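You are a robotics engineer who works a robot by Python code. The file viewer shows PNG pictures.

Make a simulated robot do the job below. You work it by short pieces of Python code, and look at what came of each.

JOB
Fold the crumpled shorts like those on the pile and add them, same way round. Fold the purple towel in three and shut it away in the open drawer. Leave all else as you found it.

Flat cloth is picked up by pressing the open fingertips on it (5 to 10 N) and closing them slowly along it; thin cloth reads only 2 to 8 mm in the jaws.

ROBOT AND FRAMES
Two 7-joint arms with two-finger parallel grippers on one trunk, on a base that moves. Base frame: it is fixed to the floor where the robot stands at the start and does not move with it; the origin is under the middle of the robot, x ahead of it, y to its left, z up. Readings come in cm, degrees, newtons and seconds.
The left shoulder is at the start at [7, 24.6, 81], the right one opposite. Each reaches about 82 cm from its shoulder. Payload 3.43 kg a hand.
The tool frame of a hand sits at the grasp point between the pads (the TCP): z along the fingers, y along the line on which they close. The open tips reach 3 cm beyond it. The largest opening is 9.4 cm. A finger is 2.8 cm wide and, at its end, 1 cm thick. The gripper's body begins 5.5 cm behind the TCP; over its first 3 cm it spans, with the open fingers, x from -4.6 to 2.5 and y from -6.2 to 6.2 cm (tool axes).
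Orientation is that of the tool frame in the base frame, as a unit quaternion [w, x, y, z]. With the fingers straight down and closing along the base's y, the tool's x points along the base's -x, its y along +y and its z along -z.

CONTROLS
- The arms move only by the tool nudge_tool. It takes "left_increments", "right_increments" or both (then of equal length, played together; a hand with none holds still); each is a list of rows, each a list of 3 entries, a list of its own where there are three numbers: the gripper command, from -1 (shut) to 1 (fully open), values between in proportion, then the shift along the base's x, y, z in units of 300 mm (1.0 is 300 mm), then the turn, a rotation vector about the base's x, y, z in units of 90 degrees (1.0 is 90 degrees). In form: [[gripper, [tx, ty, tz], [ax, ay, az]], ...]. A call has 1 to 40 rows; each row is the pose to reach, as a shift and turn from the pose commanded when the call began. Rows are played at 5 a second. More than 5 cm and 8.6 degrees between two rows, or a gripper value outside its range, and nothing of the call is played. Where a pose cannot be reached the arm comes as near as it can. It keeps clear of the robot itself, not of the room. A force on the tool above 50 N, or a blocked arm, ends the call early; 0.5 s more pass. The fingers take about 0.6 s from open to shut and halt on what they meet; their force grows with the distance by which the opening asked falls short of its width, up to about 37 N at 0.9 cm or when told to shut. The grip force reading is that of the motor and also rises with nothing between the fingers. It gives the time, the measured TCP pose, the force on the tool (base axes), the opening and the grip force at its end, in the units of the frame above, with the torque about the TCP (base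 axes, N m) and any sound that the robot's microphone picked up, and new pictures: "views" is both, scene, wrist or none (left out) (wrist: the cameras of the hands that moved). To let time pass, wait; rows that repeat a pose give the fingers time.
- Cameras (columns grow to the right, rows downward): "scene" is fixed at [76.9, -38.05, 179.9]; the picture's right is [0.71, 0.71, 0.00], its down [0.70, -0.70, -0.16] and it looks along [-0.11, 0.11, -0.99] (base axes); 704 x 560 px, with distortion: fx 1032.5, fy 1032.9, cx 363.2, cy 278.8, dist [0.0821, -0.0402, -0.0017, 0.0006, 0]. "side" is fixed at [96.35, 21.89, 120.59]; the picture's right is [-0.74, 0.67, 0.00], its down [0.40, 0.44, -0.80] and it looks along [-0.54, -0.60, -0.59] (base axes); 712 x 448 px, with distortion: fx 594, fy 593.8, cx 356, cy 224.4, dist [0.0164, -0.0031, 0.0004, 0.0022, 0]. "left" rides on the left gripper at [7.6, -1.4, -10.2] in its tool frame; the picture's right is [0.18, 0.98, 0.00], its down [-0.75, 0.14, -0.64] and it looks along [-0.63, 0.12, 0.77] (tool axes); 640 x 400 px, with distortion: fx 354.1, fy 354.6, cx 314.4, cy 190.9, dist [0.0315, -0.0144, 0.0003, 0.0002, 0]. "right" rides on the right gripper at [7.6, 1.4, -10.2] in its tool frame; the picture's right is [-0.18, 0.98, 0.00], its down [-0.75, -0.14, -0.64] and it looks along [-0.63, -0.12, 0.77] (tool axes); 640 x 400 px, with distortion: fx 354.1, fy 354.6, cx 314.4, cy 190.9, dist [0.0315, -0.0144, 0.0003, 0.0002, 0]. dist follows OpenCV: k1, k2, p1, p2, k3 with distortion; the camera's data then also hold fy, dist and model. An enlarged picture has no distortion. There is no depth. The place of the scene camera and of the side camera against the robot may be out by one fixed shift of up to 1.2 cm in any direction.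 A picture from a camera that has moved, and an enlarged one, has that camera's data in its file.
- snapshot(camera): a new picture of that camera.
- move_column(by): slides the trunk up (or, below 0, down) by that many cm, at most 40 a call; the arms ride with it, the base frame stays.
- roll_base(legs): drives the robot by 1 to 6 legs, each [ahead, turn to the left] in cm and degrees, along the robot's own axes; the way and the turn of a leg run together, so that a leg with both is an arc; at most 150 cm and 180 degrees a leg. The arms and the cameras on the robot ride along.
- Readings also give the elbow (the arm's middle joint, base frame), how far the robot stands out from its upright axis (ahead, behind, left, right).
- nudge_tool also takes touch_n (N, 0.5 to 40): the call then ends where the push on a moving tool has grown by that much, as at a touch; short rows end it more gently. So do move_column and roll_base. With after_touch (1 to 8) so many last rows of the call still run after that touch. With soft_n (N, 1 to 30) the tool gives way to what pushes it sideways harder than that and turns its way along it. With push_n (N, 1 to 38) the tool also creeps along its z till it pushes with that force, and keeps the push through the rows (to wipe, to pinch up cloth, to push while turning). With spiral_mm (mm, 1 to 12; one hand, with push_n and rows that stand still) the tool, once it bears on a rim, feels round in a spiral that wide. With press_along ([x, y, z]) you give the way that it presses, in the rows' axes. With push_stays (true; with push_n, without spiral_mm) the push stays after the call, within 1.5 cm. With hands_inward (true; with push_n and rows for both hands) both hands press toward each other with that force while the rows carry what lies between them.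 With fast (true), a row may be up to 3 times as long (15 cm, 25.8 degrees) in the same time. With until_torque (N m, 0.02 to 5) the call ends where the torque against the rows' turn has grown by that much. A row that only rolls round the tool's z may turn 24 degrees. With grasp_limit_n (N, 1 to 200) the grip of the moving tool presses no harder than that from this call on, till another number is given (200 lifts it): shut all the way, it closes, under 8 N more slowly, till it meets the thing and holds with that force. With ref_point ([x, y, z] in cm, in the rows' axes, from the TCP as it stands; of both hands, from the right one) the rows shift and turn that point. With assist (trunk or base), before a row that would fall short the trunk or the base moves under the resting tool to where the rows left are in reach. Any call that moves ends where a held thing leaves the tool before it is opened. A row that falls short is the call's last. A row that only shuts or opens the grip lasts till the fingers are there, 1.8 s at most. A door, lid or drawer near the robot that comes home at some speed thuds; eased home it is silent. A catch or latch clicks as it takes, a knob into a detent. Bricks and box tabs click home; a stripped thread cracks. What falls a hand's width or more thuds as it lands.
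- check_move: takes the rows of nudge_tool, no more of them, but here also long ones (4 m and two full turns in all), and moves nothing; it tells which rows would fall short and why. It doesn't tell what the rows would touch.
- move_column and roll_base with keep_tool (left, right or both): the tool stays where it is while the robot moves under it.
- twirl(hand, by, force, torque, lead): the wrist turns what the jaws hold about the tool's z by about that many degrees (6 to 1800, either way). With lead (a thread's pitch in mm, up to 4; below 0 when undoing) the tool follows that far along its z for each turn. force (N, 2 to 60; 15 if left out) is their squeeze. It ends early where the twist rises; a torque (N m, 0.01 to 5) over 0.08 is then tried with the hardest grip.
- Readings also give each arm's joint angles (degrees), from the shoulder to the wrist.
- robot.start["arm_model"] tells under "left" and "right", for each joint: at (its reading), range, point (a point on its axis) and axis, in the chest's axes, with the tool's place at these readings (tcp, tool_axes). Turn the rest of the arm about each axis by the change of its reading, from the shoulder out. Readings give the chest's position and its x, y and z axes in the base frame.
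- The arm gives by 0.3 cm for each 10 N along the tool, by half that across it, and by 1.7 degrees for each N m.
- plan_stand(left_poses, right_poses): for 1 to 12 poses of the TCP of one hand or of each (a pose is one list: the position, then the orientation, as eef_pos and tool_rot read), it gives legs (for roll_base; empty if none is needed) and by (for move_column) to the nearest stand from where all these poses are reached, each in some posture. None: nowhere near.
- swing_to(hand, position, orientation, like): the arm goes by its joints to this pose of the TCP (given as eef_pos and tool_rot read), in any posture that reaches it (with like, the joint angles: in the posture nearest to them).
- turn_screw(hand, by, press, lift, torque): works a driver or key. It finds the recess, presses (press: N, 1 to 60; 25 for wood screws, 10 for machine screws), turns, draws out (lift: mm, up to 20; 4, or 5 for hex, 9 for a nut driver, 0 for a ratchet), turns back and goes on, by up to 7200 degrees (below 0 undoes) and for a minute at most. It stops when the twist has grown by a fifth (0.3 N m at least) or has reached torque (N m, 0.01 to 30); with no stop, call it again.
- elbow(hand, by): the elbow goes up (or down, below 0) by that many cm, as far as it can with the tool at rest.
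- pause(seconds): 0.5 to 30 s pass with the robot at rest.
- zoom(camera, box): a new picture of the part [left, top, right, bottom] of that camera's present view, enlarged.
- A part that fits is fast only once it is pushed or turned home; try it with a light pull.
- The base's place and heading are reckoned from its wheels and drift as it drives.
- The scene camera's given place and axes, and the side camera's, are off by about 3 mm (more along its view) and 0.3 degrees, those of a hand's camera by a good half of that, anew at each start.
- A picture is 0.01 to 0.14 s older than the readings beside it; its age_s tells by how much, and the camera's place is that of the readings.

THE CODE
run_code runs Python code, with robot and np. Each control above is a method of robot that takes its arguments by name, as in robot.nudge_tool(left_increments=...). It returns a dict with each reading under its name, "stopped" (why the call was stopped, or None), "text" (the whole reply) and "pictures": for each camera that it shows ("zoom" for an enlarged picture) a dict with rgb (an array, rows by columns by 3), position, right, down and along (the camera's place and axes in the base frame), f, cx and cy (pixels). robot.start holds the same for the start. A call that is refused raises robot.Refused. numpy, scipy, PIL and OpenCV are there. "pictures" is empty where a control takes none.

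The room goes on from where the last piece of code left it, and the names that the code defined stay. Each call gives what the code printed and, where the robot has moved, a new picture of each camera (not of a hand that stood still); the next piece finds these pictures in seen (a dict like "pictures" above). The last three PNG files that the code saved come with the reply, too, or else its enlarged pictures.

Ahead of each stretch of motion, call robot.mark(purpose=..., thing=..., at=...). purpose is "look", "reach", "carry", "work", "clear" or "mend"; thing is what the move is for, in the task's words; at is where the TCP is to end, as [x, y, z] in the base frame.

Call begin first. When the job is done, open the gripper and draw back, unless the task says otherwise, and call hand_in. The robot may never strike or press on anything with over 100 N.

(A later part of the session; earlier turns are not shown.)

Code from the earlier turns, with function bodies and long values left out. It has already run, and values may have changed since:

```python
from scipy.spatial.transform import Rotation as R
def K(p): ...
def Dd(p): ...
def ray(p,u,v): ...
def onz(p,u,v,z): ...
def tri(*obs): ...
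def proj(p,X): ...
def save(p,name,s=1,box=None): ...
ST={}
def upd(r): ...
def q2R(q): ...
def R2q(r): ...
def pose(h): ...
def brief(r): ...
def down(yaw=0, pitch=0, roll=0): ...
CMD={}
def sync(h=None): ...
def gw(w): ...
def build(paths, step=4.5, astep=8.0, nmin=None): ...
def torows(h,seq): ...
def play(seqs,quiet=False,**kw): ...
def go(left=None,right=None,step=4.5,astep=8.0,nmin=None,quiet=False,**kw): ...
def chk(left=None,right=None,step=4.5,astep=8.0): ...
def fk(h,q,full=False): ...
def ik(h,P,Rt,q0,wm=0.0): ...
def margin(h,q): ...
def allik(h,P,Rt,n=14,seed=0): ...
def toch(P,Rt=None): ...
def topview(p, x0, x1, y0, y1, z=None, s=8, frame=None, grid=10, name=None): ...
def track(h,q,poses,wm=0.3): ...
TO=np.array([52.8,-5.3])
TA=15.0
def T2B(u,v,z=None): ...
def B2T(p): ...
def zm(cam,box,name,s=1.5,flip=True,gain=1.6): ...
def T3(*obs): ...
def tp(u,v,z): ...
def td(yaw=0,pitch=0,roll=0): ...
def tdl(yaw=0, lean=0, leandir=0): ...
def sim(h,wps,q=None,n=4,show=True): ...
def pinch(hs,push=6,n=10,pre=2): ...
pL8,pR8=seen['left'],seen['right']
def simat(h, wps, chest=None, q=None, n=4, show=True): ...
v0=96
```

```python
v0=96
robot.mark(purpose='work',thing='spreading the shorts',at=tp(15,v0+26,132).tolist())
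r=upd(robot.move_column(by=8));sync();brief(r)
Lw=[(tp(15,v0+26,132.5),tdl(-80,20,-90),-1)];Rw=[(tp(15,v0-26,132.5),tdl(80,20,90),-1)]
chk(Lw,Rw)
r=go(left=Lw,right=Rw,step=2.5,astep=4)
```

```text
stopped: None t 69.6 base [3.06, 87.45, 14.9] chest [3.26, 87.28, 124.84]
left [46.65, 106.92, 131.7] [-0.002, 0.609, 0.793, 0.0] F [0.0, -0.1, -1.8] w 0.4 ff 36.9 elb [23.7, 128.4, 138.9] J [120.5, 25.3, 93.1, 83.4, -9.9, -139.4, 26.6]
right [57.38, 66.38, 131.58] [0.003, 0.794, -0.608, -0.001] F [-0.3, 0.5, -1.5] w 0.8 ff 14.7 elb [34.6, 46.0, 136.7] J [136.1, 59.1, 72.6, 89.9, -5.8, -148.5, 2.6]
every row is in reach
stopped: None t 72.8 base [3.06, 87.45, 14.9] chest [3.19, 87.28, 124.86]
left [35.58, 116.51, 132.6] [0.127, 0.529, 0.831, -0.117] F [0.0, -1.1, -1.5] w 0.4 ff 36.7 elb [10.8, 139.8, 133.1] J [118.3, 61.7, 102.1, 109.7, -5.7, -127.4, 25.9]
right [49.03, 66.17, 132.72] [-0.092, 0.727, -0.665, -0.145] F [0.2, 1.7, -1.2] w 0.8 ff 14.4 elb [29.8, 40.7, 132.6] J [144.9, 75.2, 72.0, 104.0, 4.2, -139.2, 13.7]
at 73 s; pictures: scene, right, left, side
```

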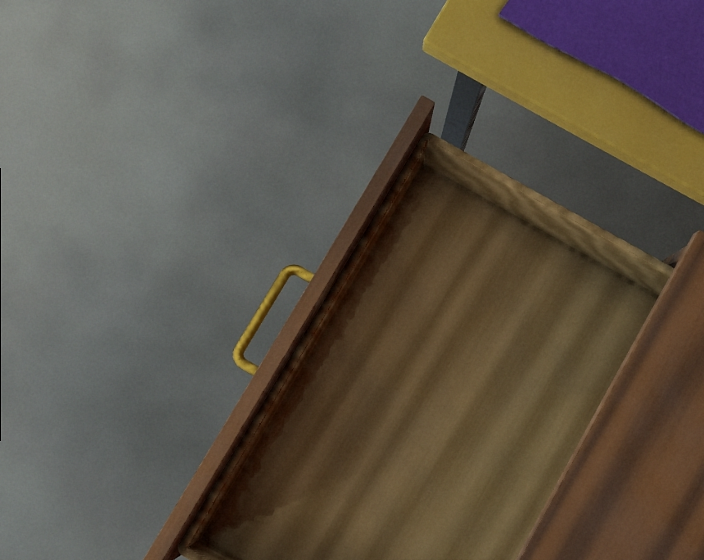

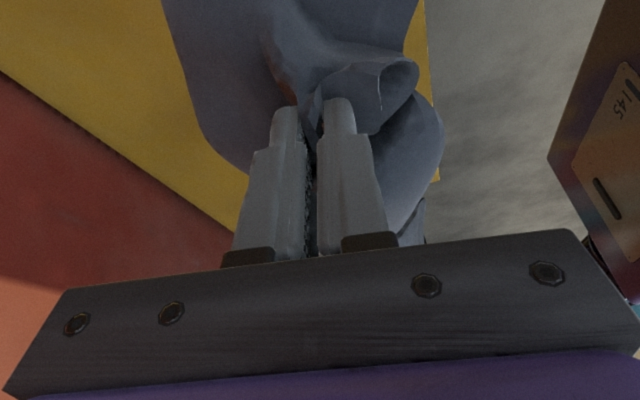

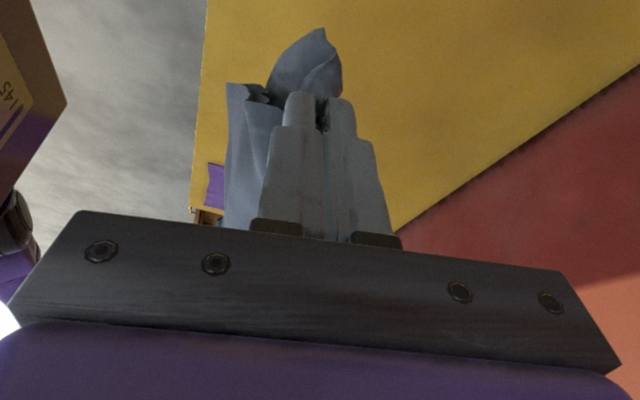

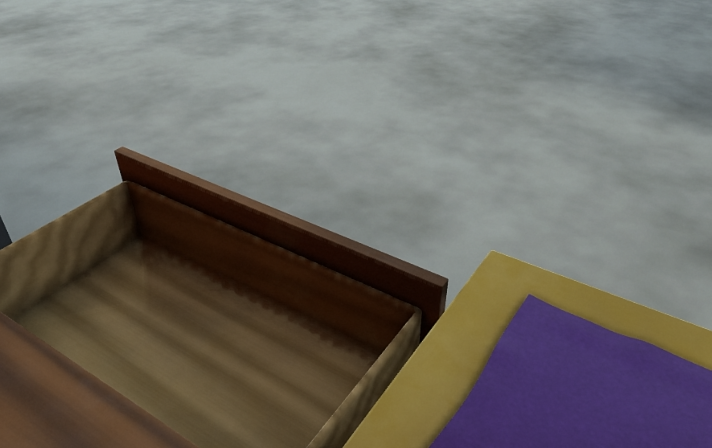

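```python
def both(fn): return fn(1),fn(-1)
Lw,Rw=both(lambda s:[(tp(6,v0+s*26.5,131),tdl(-s*80,20,-s*90),-1),(tp(9,v0+s*26.5,126),tdl(-s*80,20,-s*90),-1),(tp(20,v0+s*26.5,112),tdl(-s*70,18,-s*70),-1),(tp(34,v0+s*26.5,97),tdl(-s*50,18,-s*35),-1),(tp(47.5,v0+s*26.5,85),tdl(-s*30,33,-s*10),-1)])
sim('left',Lw);sim('right',Rw);chk(Lw,Rw)
```

```text
left [  6.  122.5 131. ] [ 132.   74.   95.  127.    0. -122.   28.] err 0.00 margin 17
left [  9.  122.5 126. ] [ 126.   76.   90.  129.  -12. -114.   19.] err 0.00 margin 15
left [ 20.  122.5 112. ] [113.  69.  75. 123. -49. -87.   7.] err 0.00 margin 15
left [ 34.  122.5  97. ] [100.  45.  61.  93. -72. -59.  13.] err 0.00 margin 27
left [ 47.5 122.5  85. ] [ 82.  18.  52.  48. -79. -28.  18.] err 0.00 margin 41
right [  6.   69.5 131. ] [ 128.   90.   98.  121.   18. -152.   33.] err 0.01 margin 12
right [  9.   69.5 126. ] [ 122.   92.   95.  123.   -0. -138.   15.] err 0.00 margin 16
right [ 20.   69.5 112. ] [111.  86.  77. 117. -44. -99.  -8.] err 0.00 margin 21
right [34.  69.5 97. ] [ 99.  60.  62.  90. -66. -61.  -7.] err 0.00 margin 32
right [47.5 69.5 85. ] [ 79.  30.  58.  44. -61. -28. -12.] err 0.00 margin 42
every row is in reach
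at 76 s; pictures: scene, side
```

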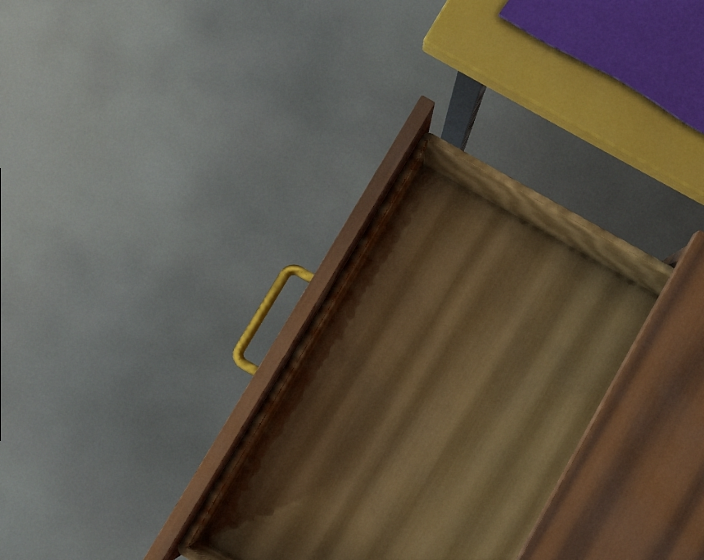

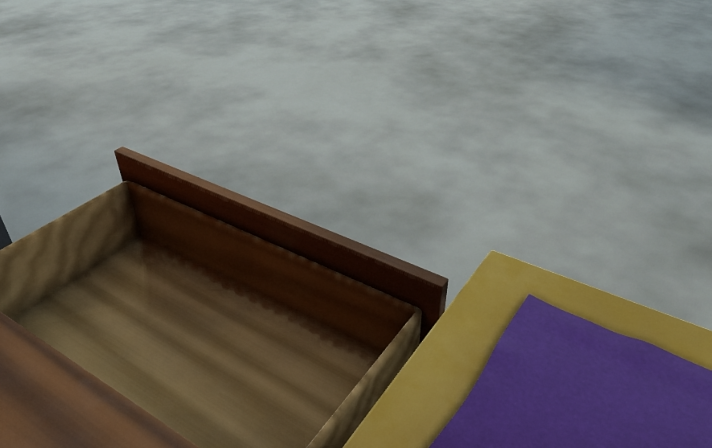

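```python
Lw,Rw=both(lambda s:[(tp(6,v0+s*26.5,131),tdl(-s*80,20,-s*90),-1),(tp(9,v0+s*26.5,126),tdl(-s*80,20,-s*90),-1),(tp(20,v0+s*26.5,112),tdl(-s*80,18,-s*70),-1),(tp(34,v0+s*26.5,97),tdl(-s*80,18,-s*40),-1),(tp(47,v0+s*26.5,85.5),tdl(-s*80,30,-s*15),-1)])
robot.mark(purpose='work',thing='laying the shorts flat',at=tp(47,v0+26.5,85.5).tolist())
r=go(left=Lw,right=Rw,step=2.2,astep=4)
```

```text
stopped: None t 83.9 base [3.06, 87.45, 14.9] chest [3.16, 87.28, 125.0]
left [66.37, 125.24, 85.61] [0.215, 0.519, 0.816, 0.137] F [0.1, -1.4, -0.8] w 0.38 ff 37.0 elb [25.9, 128.2, 114.5] J [67.8, 23.6, 89.1, 47.8, -95.0, -47.0, -36.8]
right [80.0, 73.96, 85.77] [-0.248, 0.711, -0.654, 0.076] F [-1.5, -0.2, 0.5] w 0.8 ff 14.5 elb [44.1, 59.4, 118.4] J [78.5, 31.7, 61.8, 44.2, -56.7, -34.2, -65.2]
at 84 s; pictures: scene, right, left, side
```

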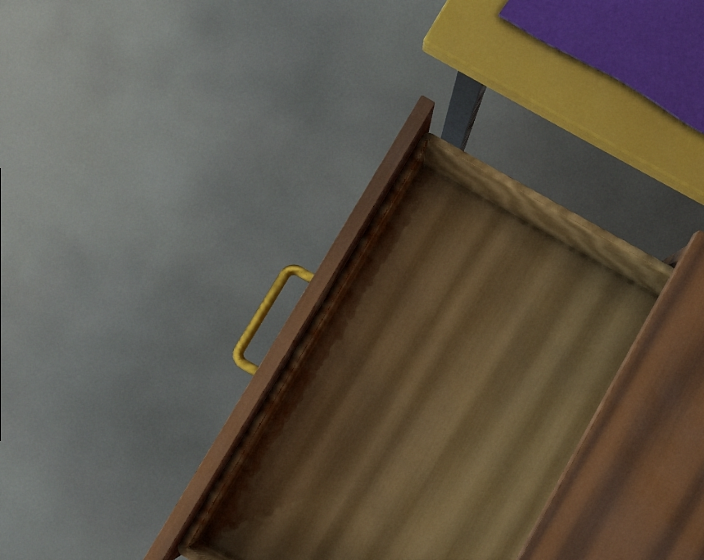

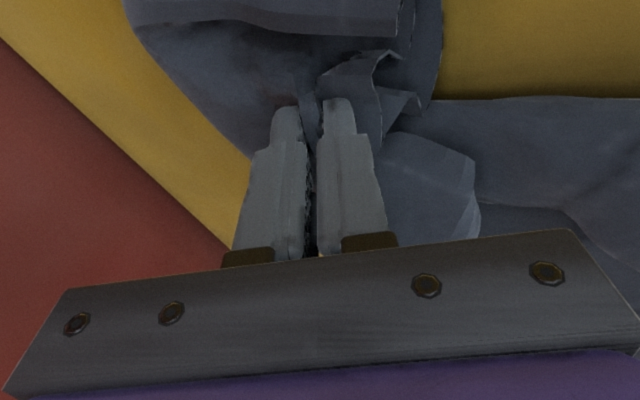

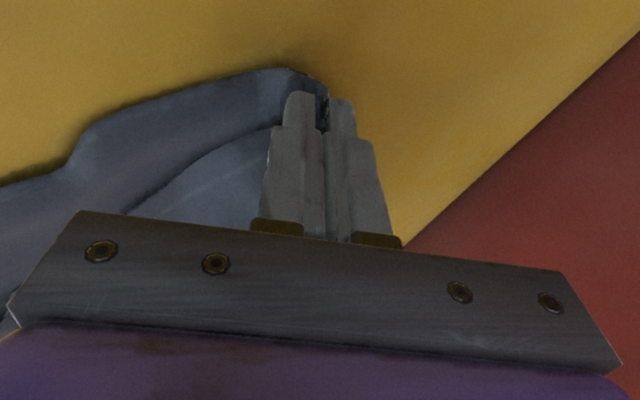

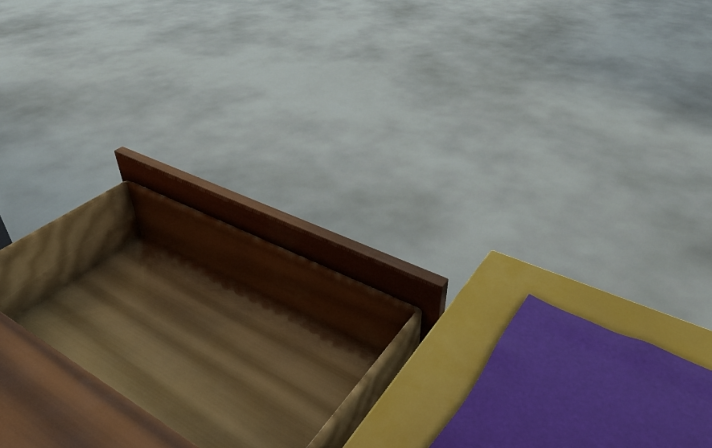

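```python
robot.mark(purpose='clear',thing='the shorts',at=tp(22,v0+30,120).tolist())
Lw,Rw=both(lambda s:[(None,None,gw(5)),(tp(46,v0+s*27,93),tdl(-s*80,26,-s*15),gw(7)),(tp(22,v0+s*30,120),tdl(-s*85,0,0),1)])
r=go(left=Lw,right=Rw,nmin=[3,2,1])
def snaps():
    return robot.snapshot(camera='left')['pictures']['left'],robot.snapshot(camera='right')['pictures']['right']
pl,pr=snaps()
def tv2(pl,pr,box=(-5,65,55,135),z=81,s=8,name='a.png',gain=1.7,grid=10):
    a=topview(pl,*box,z=z,s=s,frame=(TO,TA),grid=grid);b=topview(pr,*box,z=z,s=s,frame=(TO,TA),grid=grid)
    save(np.clip(np.hstack([a,b])*gain,0,255),name)
tv2(pl,pr)
```

```text
stopped: None t 93.9 base [3.06, 87.45, 14.9] chest [3.17, 87.28, 125.01]
left [41.44, 122.16, 120.05] [-0.003, 0.573, 0.82, 0.0] F [-0.4, -0.2, -0.7] w 9.4 ff 0.0 elb [13.6, 139.3, 131.9] J [113.3, 57.6, 85.9, 108.1, -28.5, -126.3, 11.4]
right [56.87, 64.15, 120.15] [-0.002, 0.766, -0.643, 0.0] F [-0.2, 0.3, 0.6] w 9.4 ff 0.0 elb [31.4, 42.6, 135.2] J [149.3, 67.2, 43.6, 104.9, -29.5, -116.3, -16.2]
at 94 s; pictures: scene, right, left, side, a.png
```

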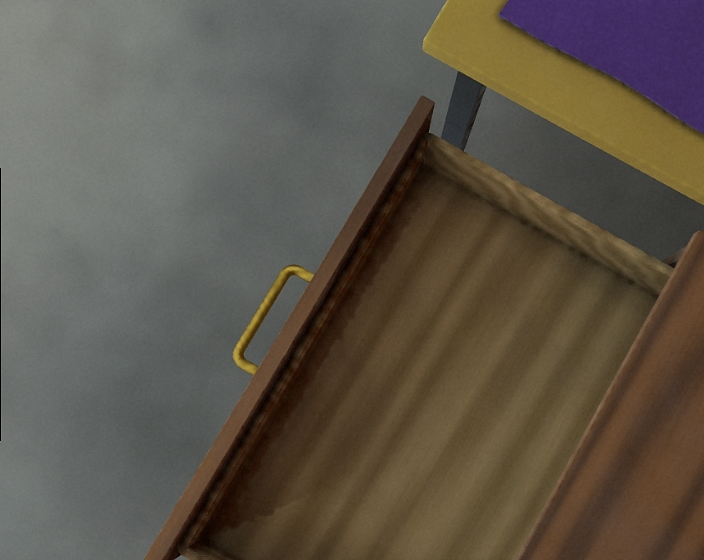

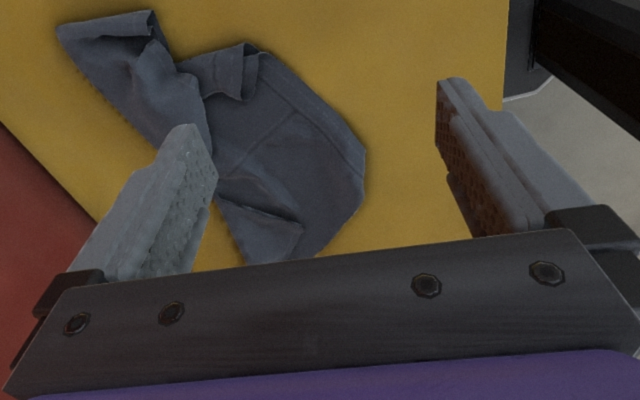

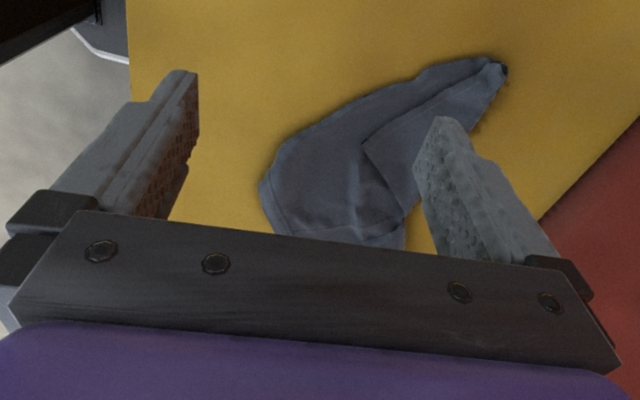

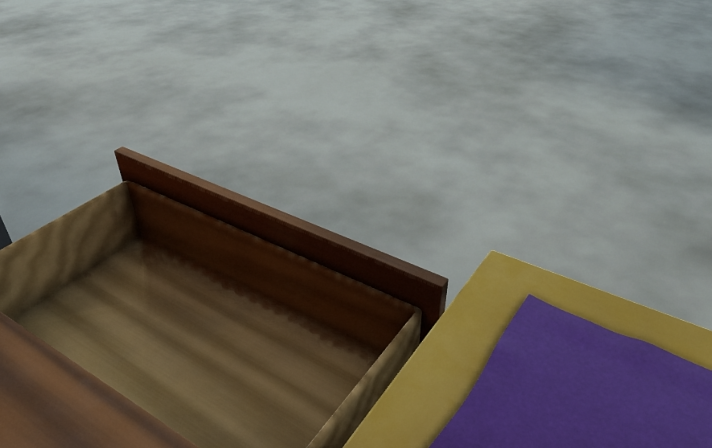

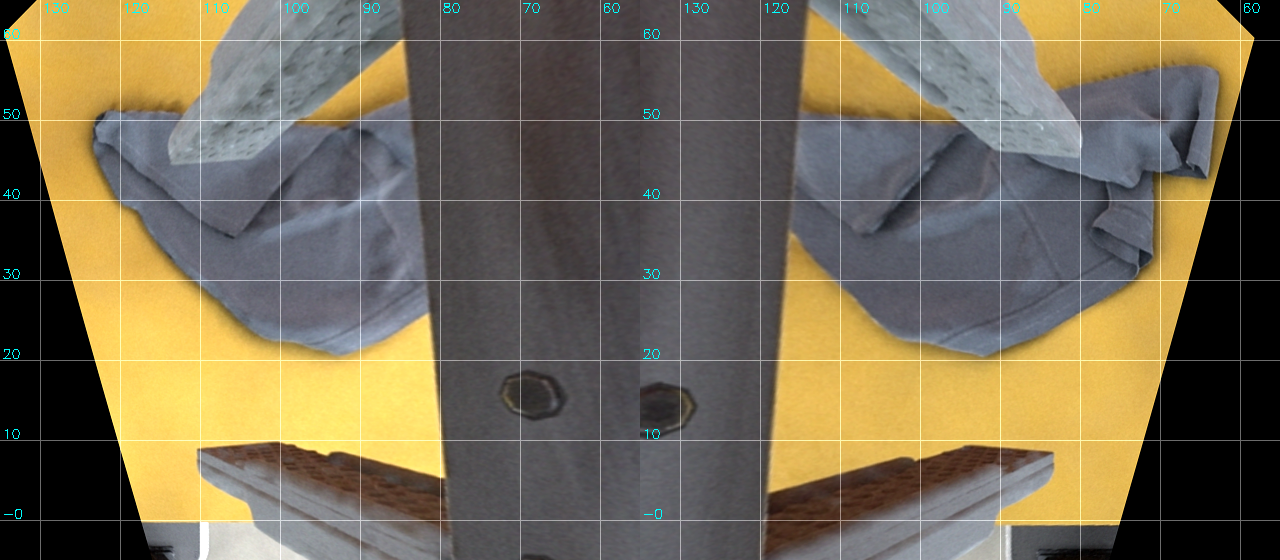

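```python
pL9,pR9=pl,pr
zR9=zm('right',[150,20,390,270],'a.png',2,False,2.0)
zR9b=zm('right',[165,25,305,125],'b.png',2,False,2.2)
zR9c=zm('right',[40,0,400,225],'c.png',2,False,2.0)
im=topview(zR9c,15,62,58,112,z=81,s=20,frame=(TO,TA),grid=5);save(np.clip(im*2,0,255),'c.png')
```

```text
at 94 s; pictures: a.png, b.png, c.png
```

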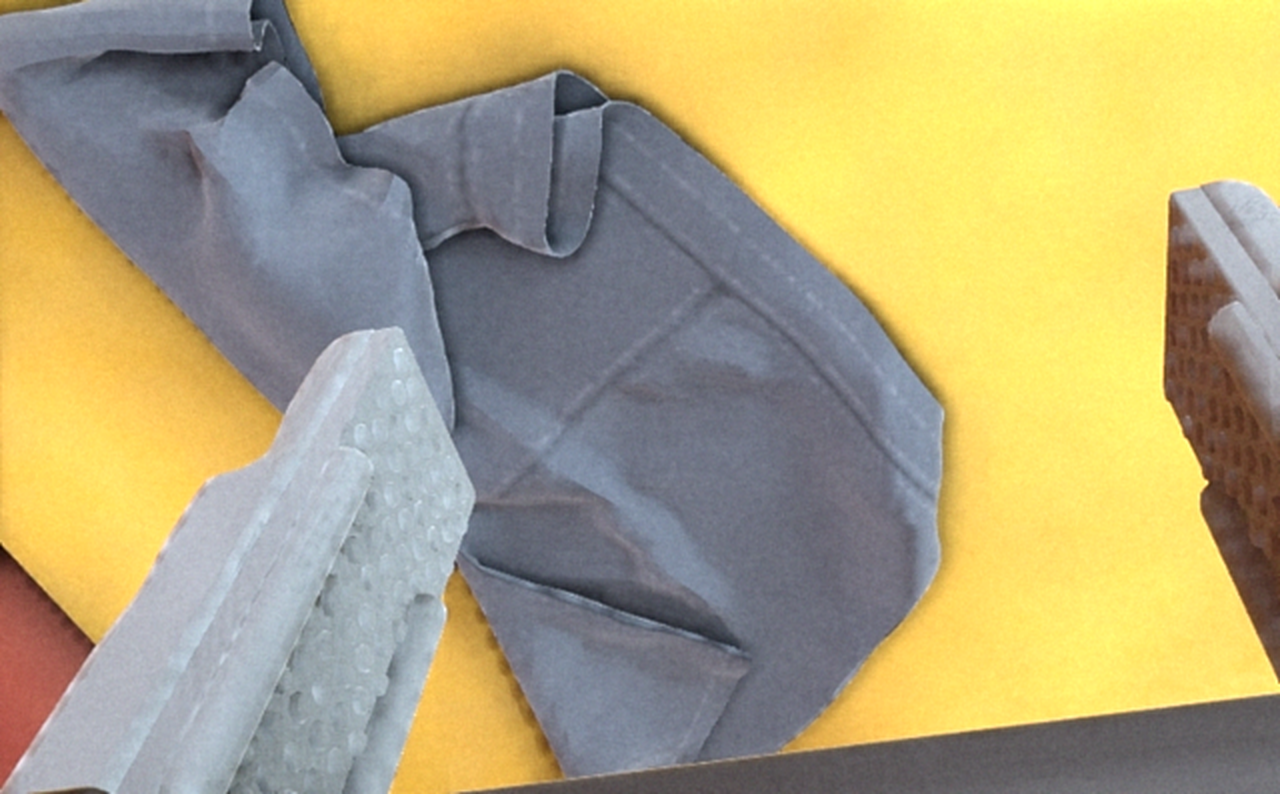

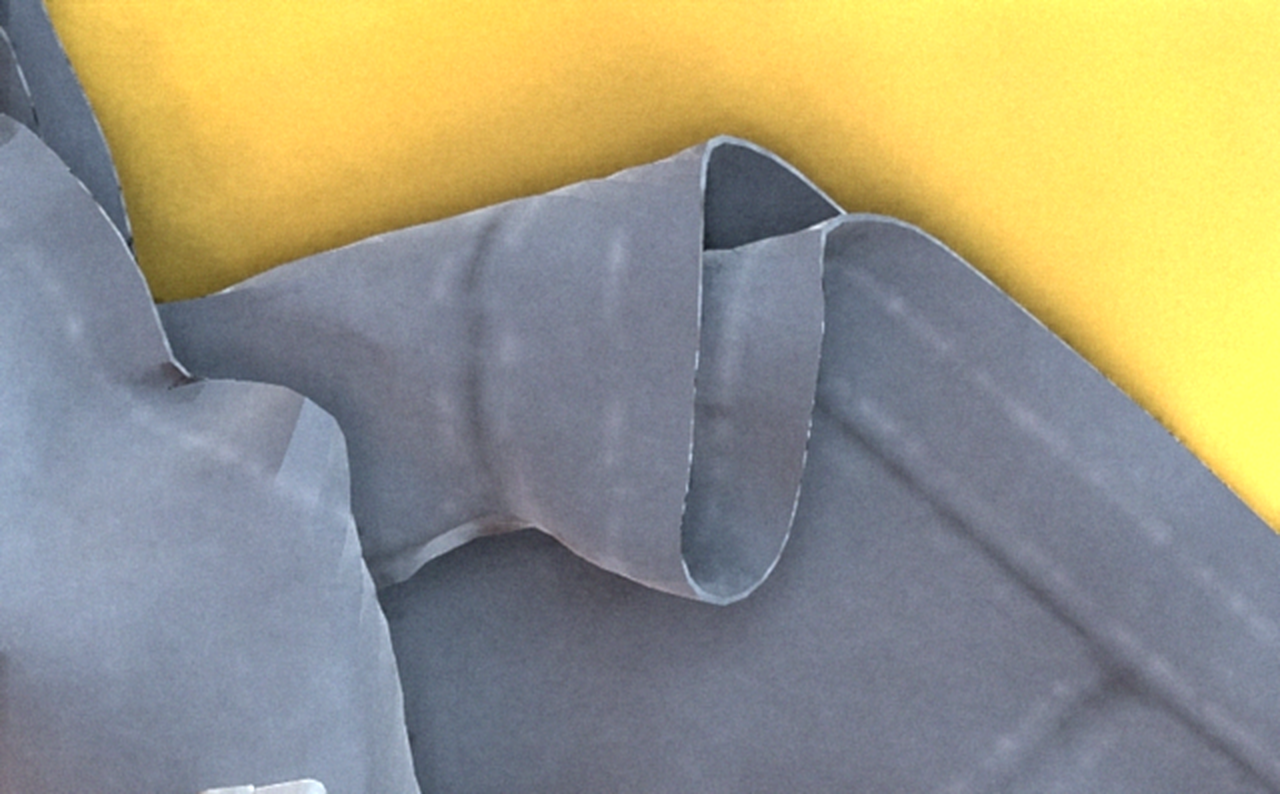

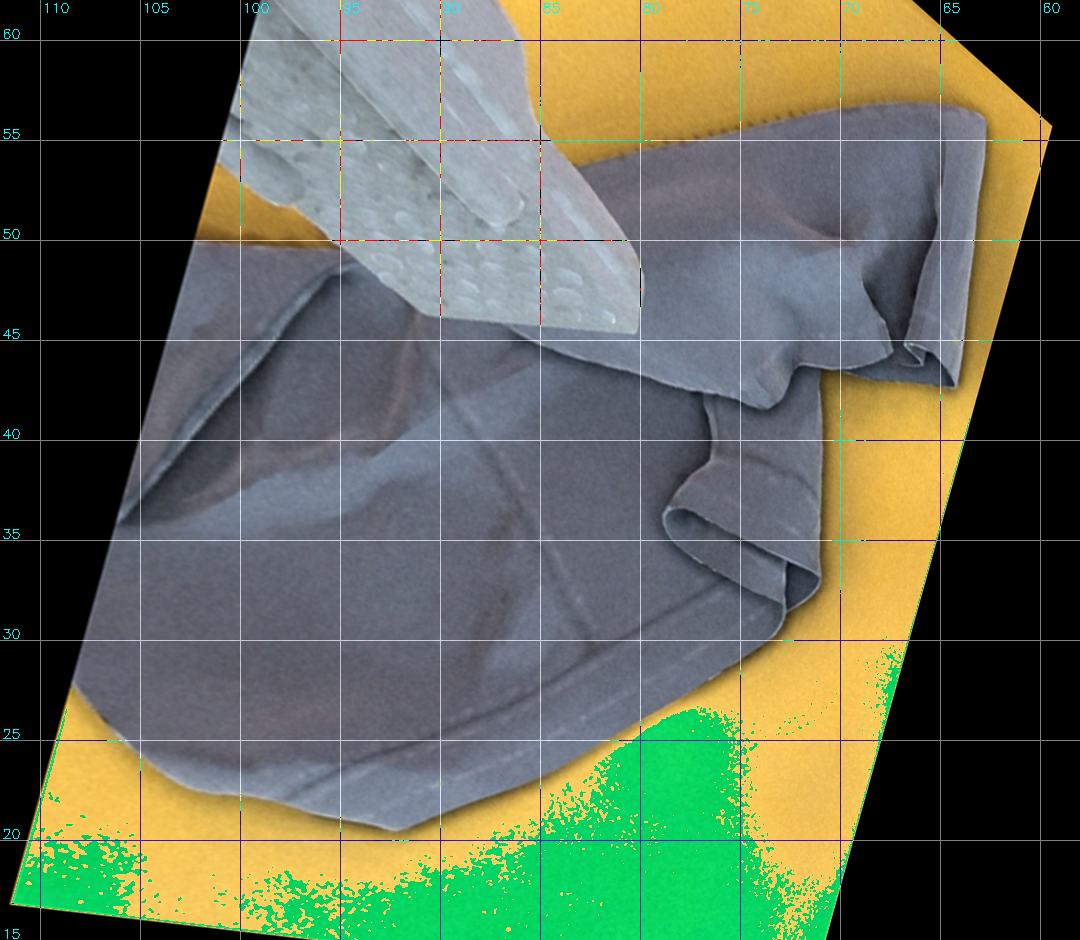

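```python
robot.mark(purpose='reach',thing='right waist corner of the shorts',at=tp(35,76,85).tolist())
r=go(right=[(tp(33,72,97),td(90),gw(7.5))])
zR10=zm('right',[170,0,450,175],'a.png',2,False,2.2)
```

```text
stopped: None t 95.7 base [3.06, 87.45, 14.9] chest [3.15, 87.28, 124.89]
left [41.42, 122.15, 120.06] [-0.003, 0.573, 0.82, 0.0] F [-0.5, 0.1, -0.3] w 9.4 ff 0.1 elb [13.6, 139.3, 131.9] J [113.4, 57.5, 85.9, 108.1, -28.3, -126.5, 11.4]
right [65.9, 72.79, 97.15] [0.001, 0.793, -0.609, 0.001] F [-0.2, -0.1, 0.5] w 7.48 ff 0.1 elb [42.3, 53.1, 129.7] J [107.3, 44.2, 49.7, 82.6, -51.3, -76.3, -38.3]
at 96 s; pictures: scene, right, side, a.png
```

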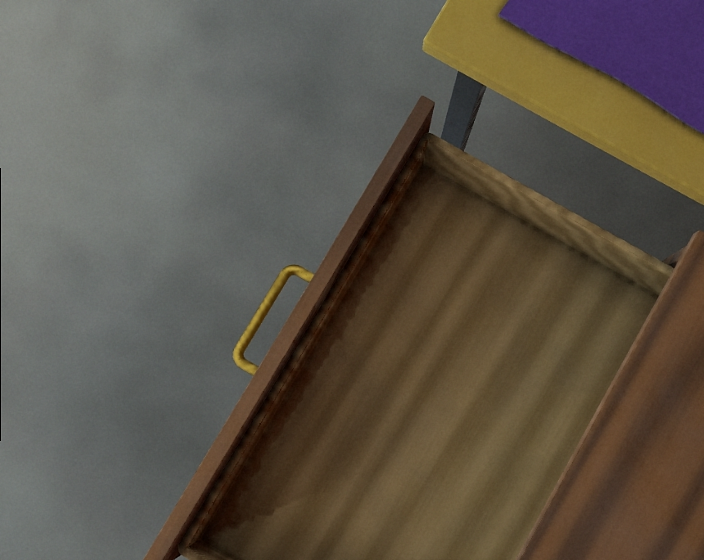

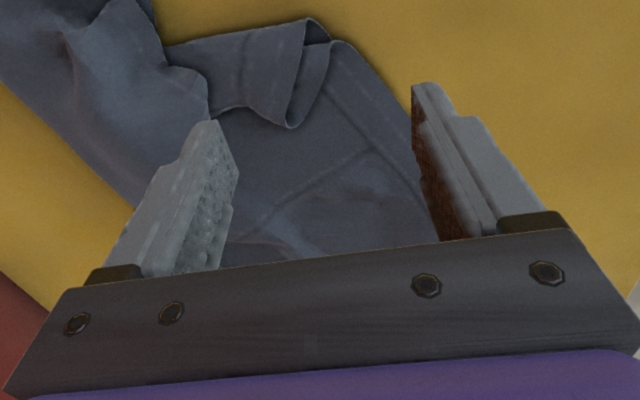

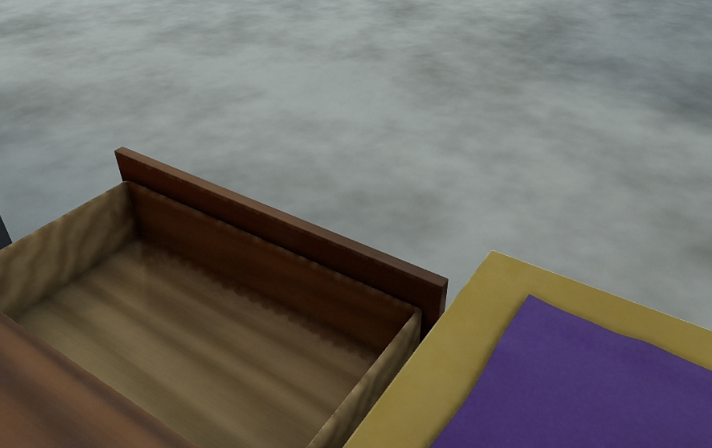

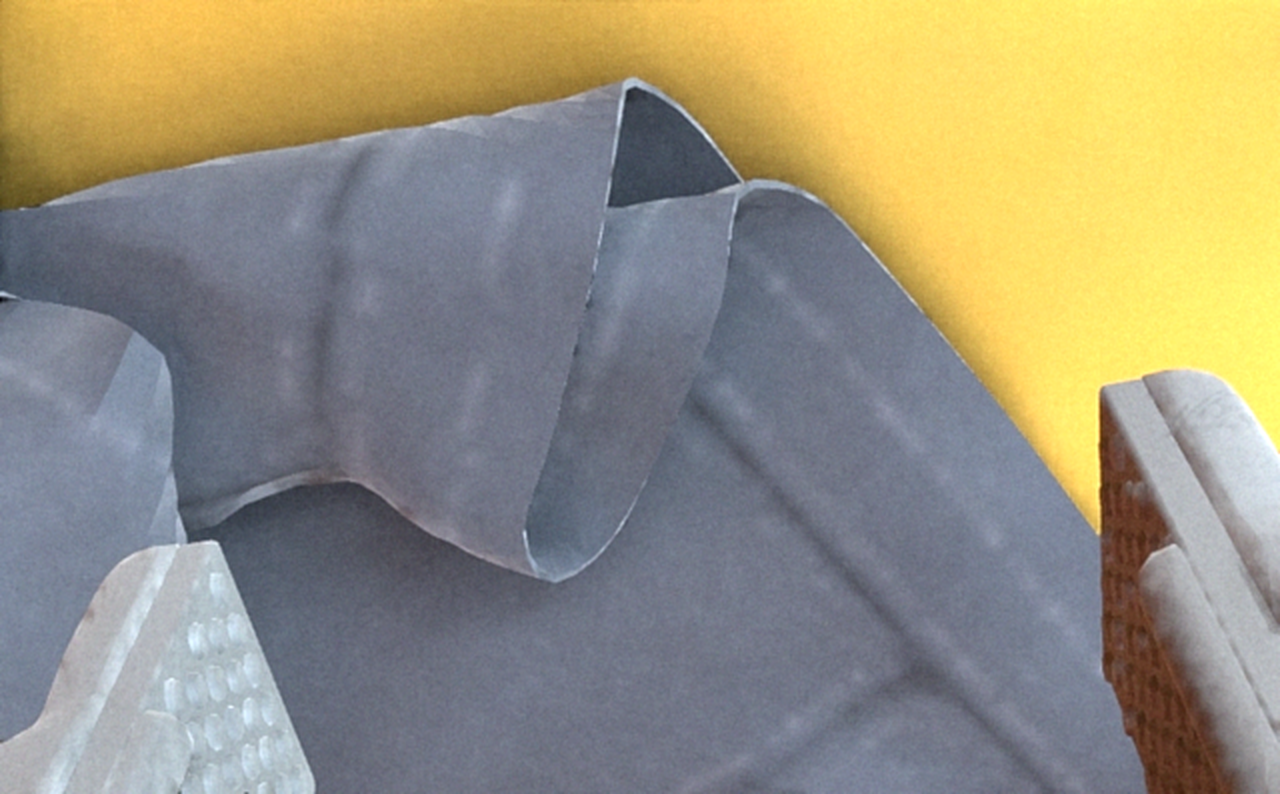

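```python
for n,a,b in(('corner',(722,602),(553,581)),('seam side',(535,526),(350,480)),('upper fold',(715,138),(630,80)),('lower fold',(826,228),(738,190)),('T seam',(1120,675),(918,668)),('seam at fold',(505,208),(368,148))):
    print(n,T3((zR9b,a[0]/2,a[1]/2),(zR10,b[0]/2,b[1]/2)))
for z in(82,83,84,85): print(z,[B2T(onz(zR10,a/2,b/2,z)).round(1) for a,b in[(526,535),(580,340),(660,440),(710,320),(190,530),(170,370)]])
```

```text
corner (array([36.  , 78.57, 81.78]), [0.03, 0.03])
seam side (array([39.88, 77.38, 78.74]), [0.03, 0.03])
upper fold (array([33.07, 70.93, 80.97]), [0.06, 0.06])
lower fold (array([31.72, 72.73, 81.32]), [0.07, 0.07])
T seam (array([29.63, 82.66, 80.27]), [0.0, 0.0])
seam at fold (array([37.71, 71.6 , 78.94]), [0.02, 0.02])
82 [array([36.2, 77.5, 82. ]), array([34.6, 74.3, 82. ]), array([33.6, 76.2, 82. ]), array([32.5, 74.3, 82. ]), array([42. , 76.3, 82. ]), array([41.2, 73.5, 82. ])]
83 [array([36., 77., 83.]), array([34.4, 73.9, 83. ]), array([33.5, 75.7, 83. ]), array([32.4, 73.9, 83. ]), array([41.5, 75.9, 83. ]), array([40.8, 73.2, 83. ])]
84 [array([35.9, 76.5, 84. ]), array([34.3, 73.5, 84. ]), array([33.4, 75.3, 84. ]), array([32.4, 73.6, 84. ]), array([41.1, 75.4, 84. ]), array([40.5, 72.8, 84. ])]
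85 [array([35.7, 76. , 85. ]), array([34.2, 73.1, 85. ]), array([33.4, 74.8, 85. ]), array([32.3, 73.2, 85. ]), array([40.7, 74.9, 85. ]), array([40.1, 72.5, 85. ])]
at 96 s; pictures: none, as the robot has not moved
```

```python
sync()
r=go(right=[(tp(35.8,76.8,87),td(105),gw(9))],quiet=True)
r=go(right=[(tp(35.8,76.8,83.9),None,None)],step=1.0,touch_n=3)
print(B2T(ST['right_eef_pos']))
z=zm('right',[130,20,490,245],'a.png',2,False,2.2)
```

```text
stopped: None t 98.6 base [3.06, 87.45, 14.9] chest [3.2, 87.29, 124.97]
left [41.46, 122.16, 120.04] [-0.003, 0.573, 0.82, 0.0] F [0.2, 0.1, -0.3] w 9.4 ff 0.1 elb [13.6, 139.3, 131.9] J [113.3, 57.6, 85.9, 108.1, -28.4, -126.4, 11.4]
right [67.54, 78.14, 83.91] [-0.002, 0.866, -0.5, -0.001] F [-0.1, -0.3, 0.3] w 9.0 ff 0.0 elb [44.9, 61.2, 121.2] J [85.7, 27.9, 53.6, 59.7, -54.2, -64.5, -60.1]
[35.83 76.78 83.91]
at 99 s; pictures: scene, right, side, a.png
```

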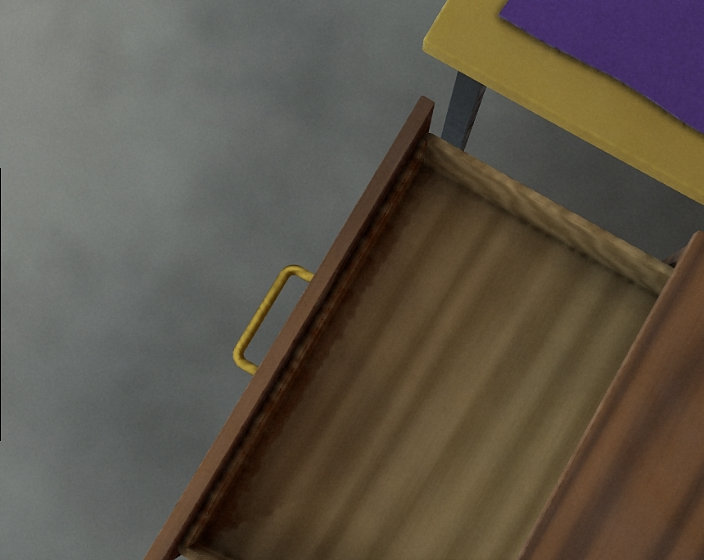

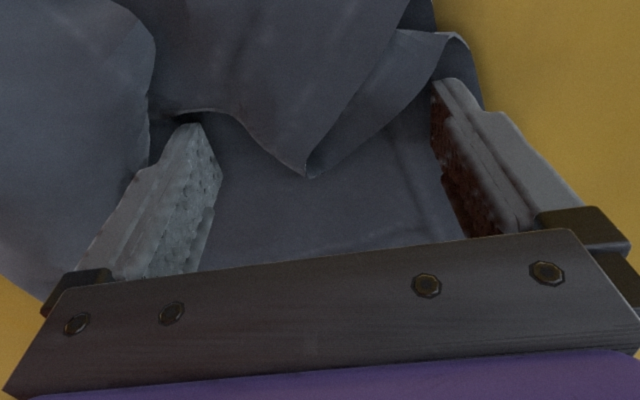

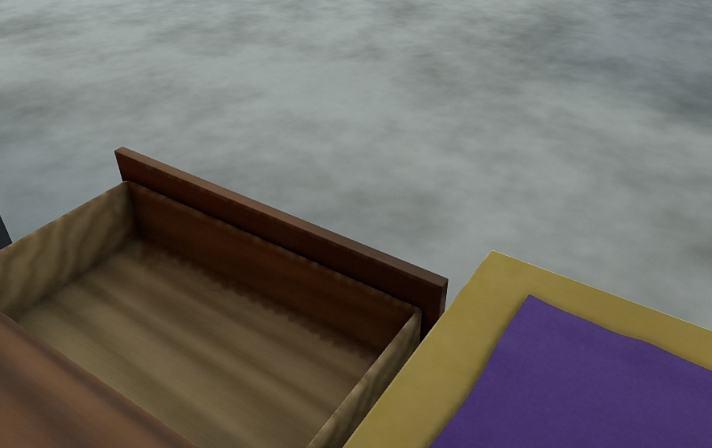

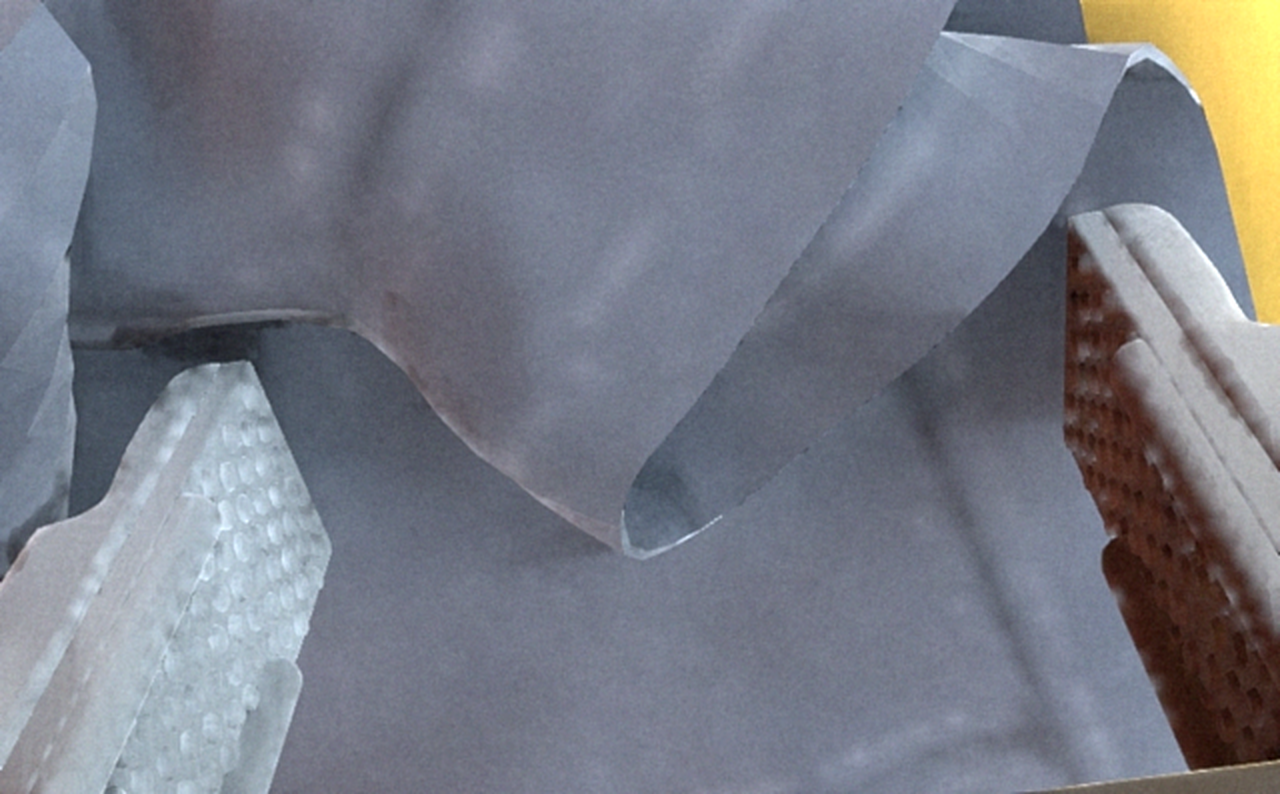

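```python
print(T3((zR9b,722/2,602/2),(zR10,553/2,581/2),(z,640/2,556/2)),T3((zR9b,535/2,526/2),(zR10,350/2,480/2),(z,355/2,328/2)))
robot.mark(purpose='work',thing='right waist corner of the shorts',at=ST['right_eef_pos'])
r=go(right=[(None,None,-1),(None,None,-1)],nmin=[8,1])
z=zm('right',[130,20,490,245],'a.png',2,False,2.2)
```

```text
(array([35.89, 78.39, 82.18]), [0.04, 0.06, 0.02]) (array([39.74, 77.23, 79.15]), [0.05, 0.04, 0.04])
stopped: None t 100.5 base [3.06, 87.45, 14.9] chest [3.18, 87.3, 124.98]
left [41.45, 122.17, 120.04] [-0.003, 0.573, 0.82, 0.0] F [0.2, 0.0, -0.3] w 9.4 ff 0.1 elb [13.6, 139.3, 131.9] J [113.3, 57.6, 85.9, 108.1, -28.4, -126.4, 11.4]
right [67.59, 78.17, 83.87] [-0.002, 0.866, -0.5, -0.001] F [-0.1, 0.3, 1.6] w 0.3 ff 36.7 elb [44.9, 61.3, 121.2] J [85.5, 27.7, 53.6, 59.3, -54.1, -64.5, -60.2]
at 101 s; pictures: scene, right, side, a.png
```

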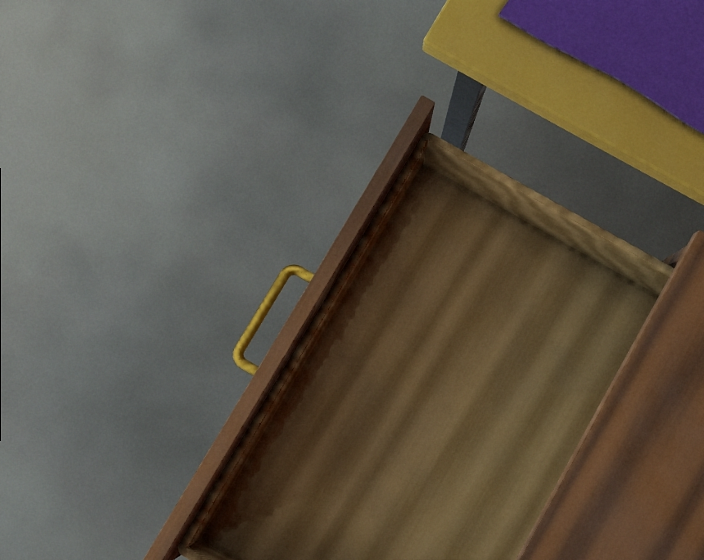

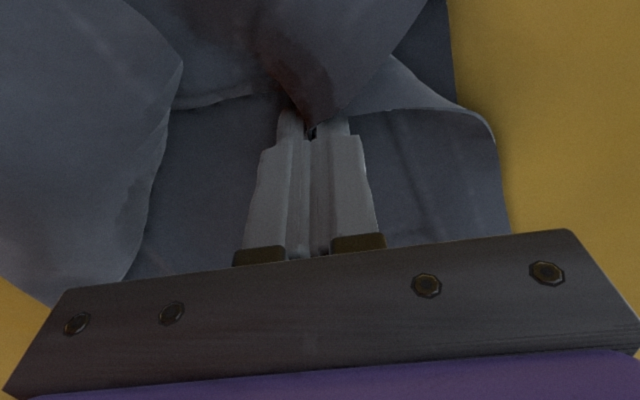

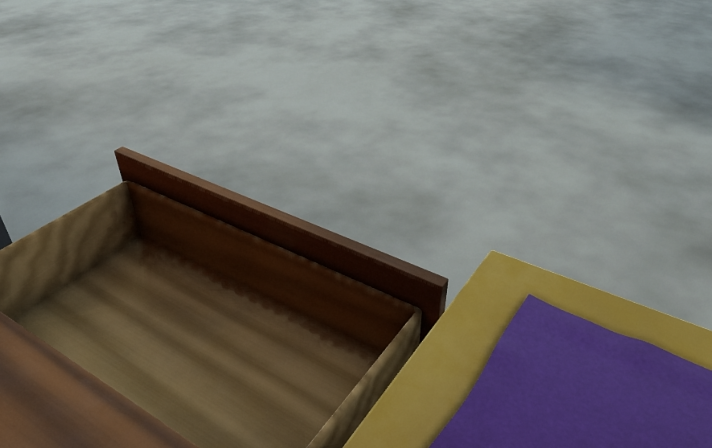

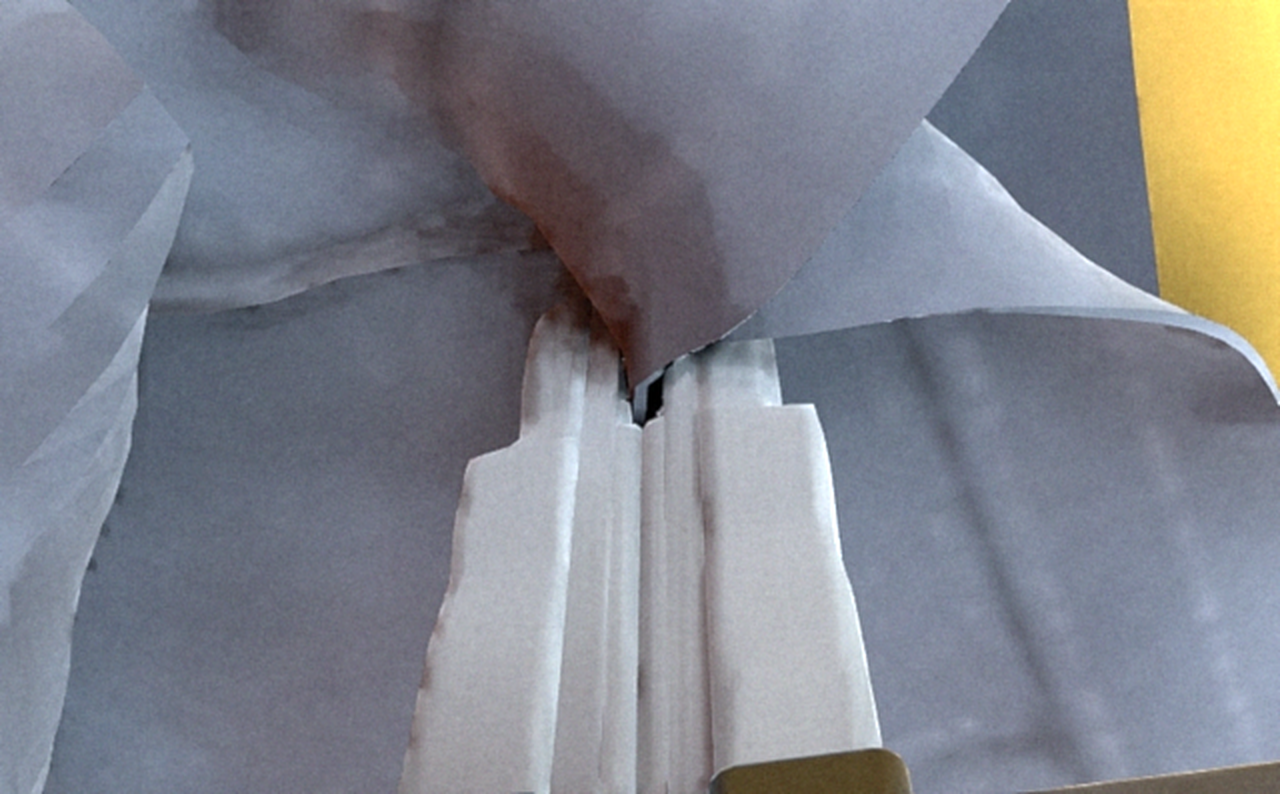

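```python
Rw=[(tp(34,73,90),td(105),-1),(tp(28,69,99),tdl(100,10,90),-1),(tp(22,72,109),tdl(95,15,90),-1),(tp(19,75,117),tdl(90,15,90),-1)]
Lw=[(tp(21,124,119),td(-85),1),(tp(20,121,117),tdl(-85,4,-90),1),(tp(18,118,114),tdl(-85,8,-90),1),(tp(17,115,111),tdl(-85,12,-90),1)]
sim('left',Lw);sim('right',Rw)
robot.mark(purpose='work',thing='spreading the shorts',at=Rw[-1][0].tolist())
r=go(left=Lw,right=Rw,step=2.5)
```

```text
left [ 21. 124. 119.] [ 127.   55.   70.  111.  -30. -113.    5.] err 0.00 margin 33
left [ 20. 121. 117.] [ 123.   54.   71.  115.  -34. -105.    5.] err 0.00 margin 29
left [ 18. 118. 114.] [119.  55.  72. 120. -40. -96.   6.] err 0.00 margin 24
left [ 17. 115. 111.] [115.  53.  72. 123. -46. -87.   6.] err 0.00 margin 21
right [34. 73. 90.] [ 98.  37.  48.  74. -53. -67. -58.] err 0.00 margin 53
right [28. 69. 99.] [110.  61.  53.  94. -50. -77. -54.] err 0.00 margin 50
right [ 22.  72. 109.] [115.  75.  67. 111. -43. -95. -33.] err 0.00 margin 33
right [ 19.  75. 117.] [ 120.   75.   75.  116.  -31. -108.  -13.] err 0.00 margin 28
stopped: None t 104.6 base [3.06, 87.45, 14.9] chest [3.24, 87.27, 124.91]
left [39.42, 110.15, 110.95] [0.082, 0.572, 0.814, -0.067] F [-0.1, 0.1, -0.2] w 9.4 ff 0.1 elb [16.0, 139.0, 127.5] J [97.9, 54.9, 89.9, 123.2, -48.5, -97.8, 12.8]
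right [51.82, 72.0, 116.96] [-0.082, 0.788, -0.602, -0.104] F [0.8, 0.9, -1.3] w 0.3 ff 36.6 elb [31.6, 41.6, 132.0] J [138.9, 72.7, 54.0, 116.3, -30.2, -101.8, -18.8]
at 105 s; pictures: scene, right, left, side
```

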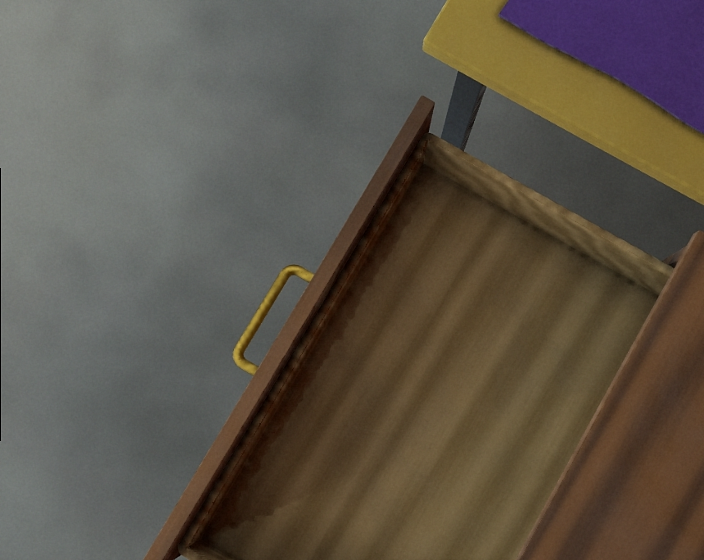

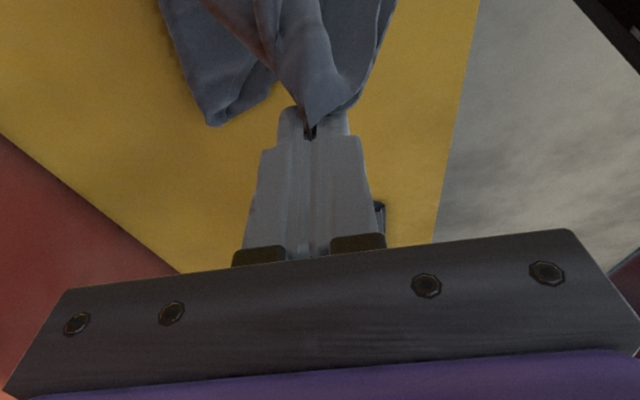

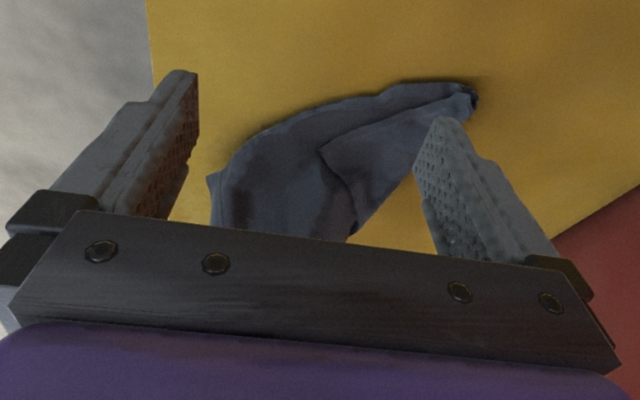

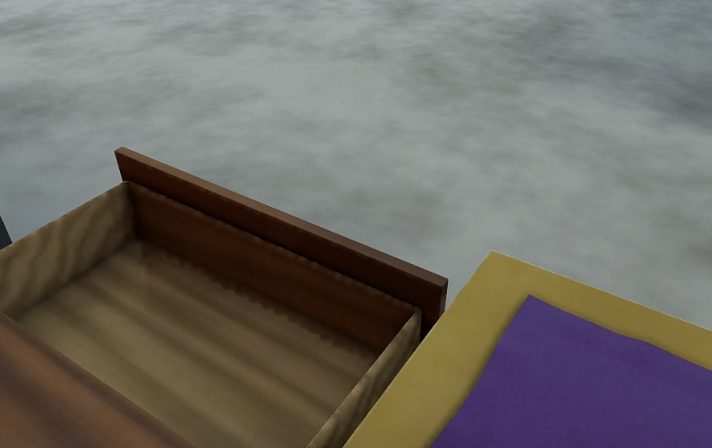

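```python
pL11=seen['left']
zL11=zm('left',[170,110,370,240],'a.png',2,False,2.4)
for z_ in(81,84,87,90): print(z_,B2T(onz(pL11,206,177,z_)))
print(B2T(pL11['position']))
```

```text
81 [ 6.95 74.6  81.  ]
84 [ 7.56 78.51 84.  ]
87 [ 8.18 82.41 87.  ]
90 [ 8.79 86.31 90.  ]
[ 14.82 124.51 119.36]
at 106 s; pictures: a.png
```

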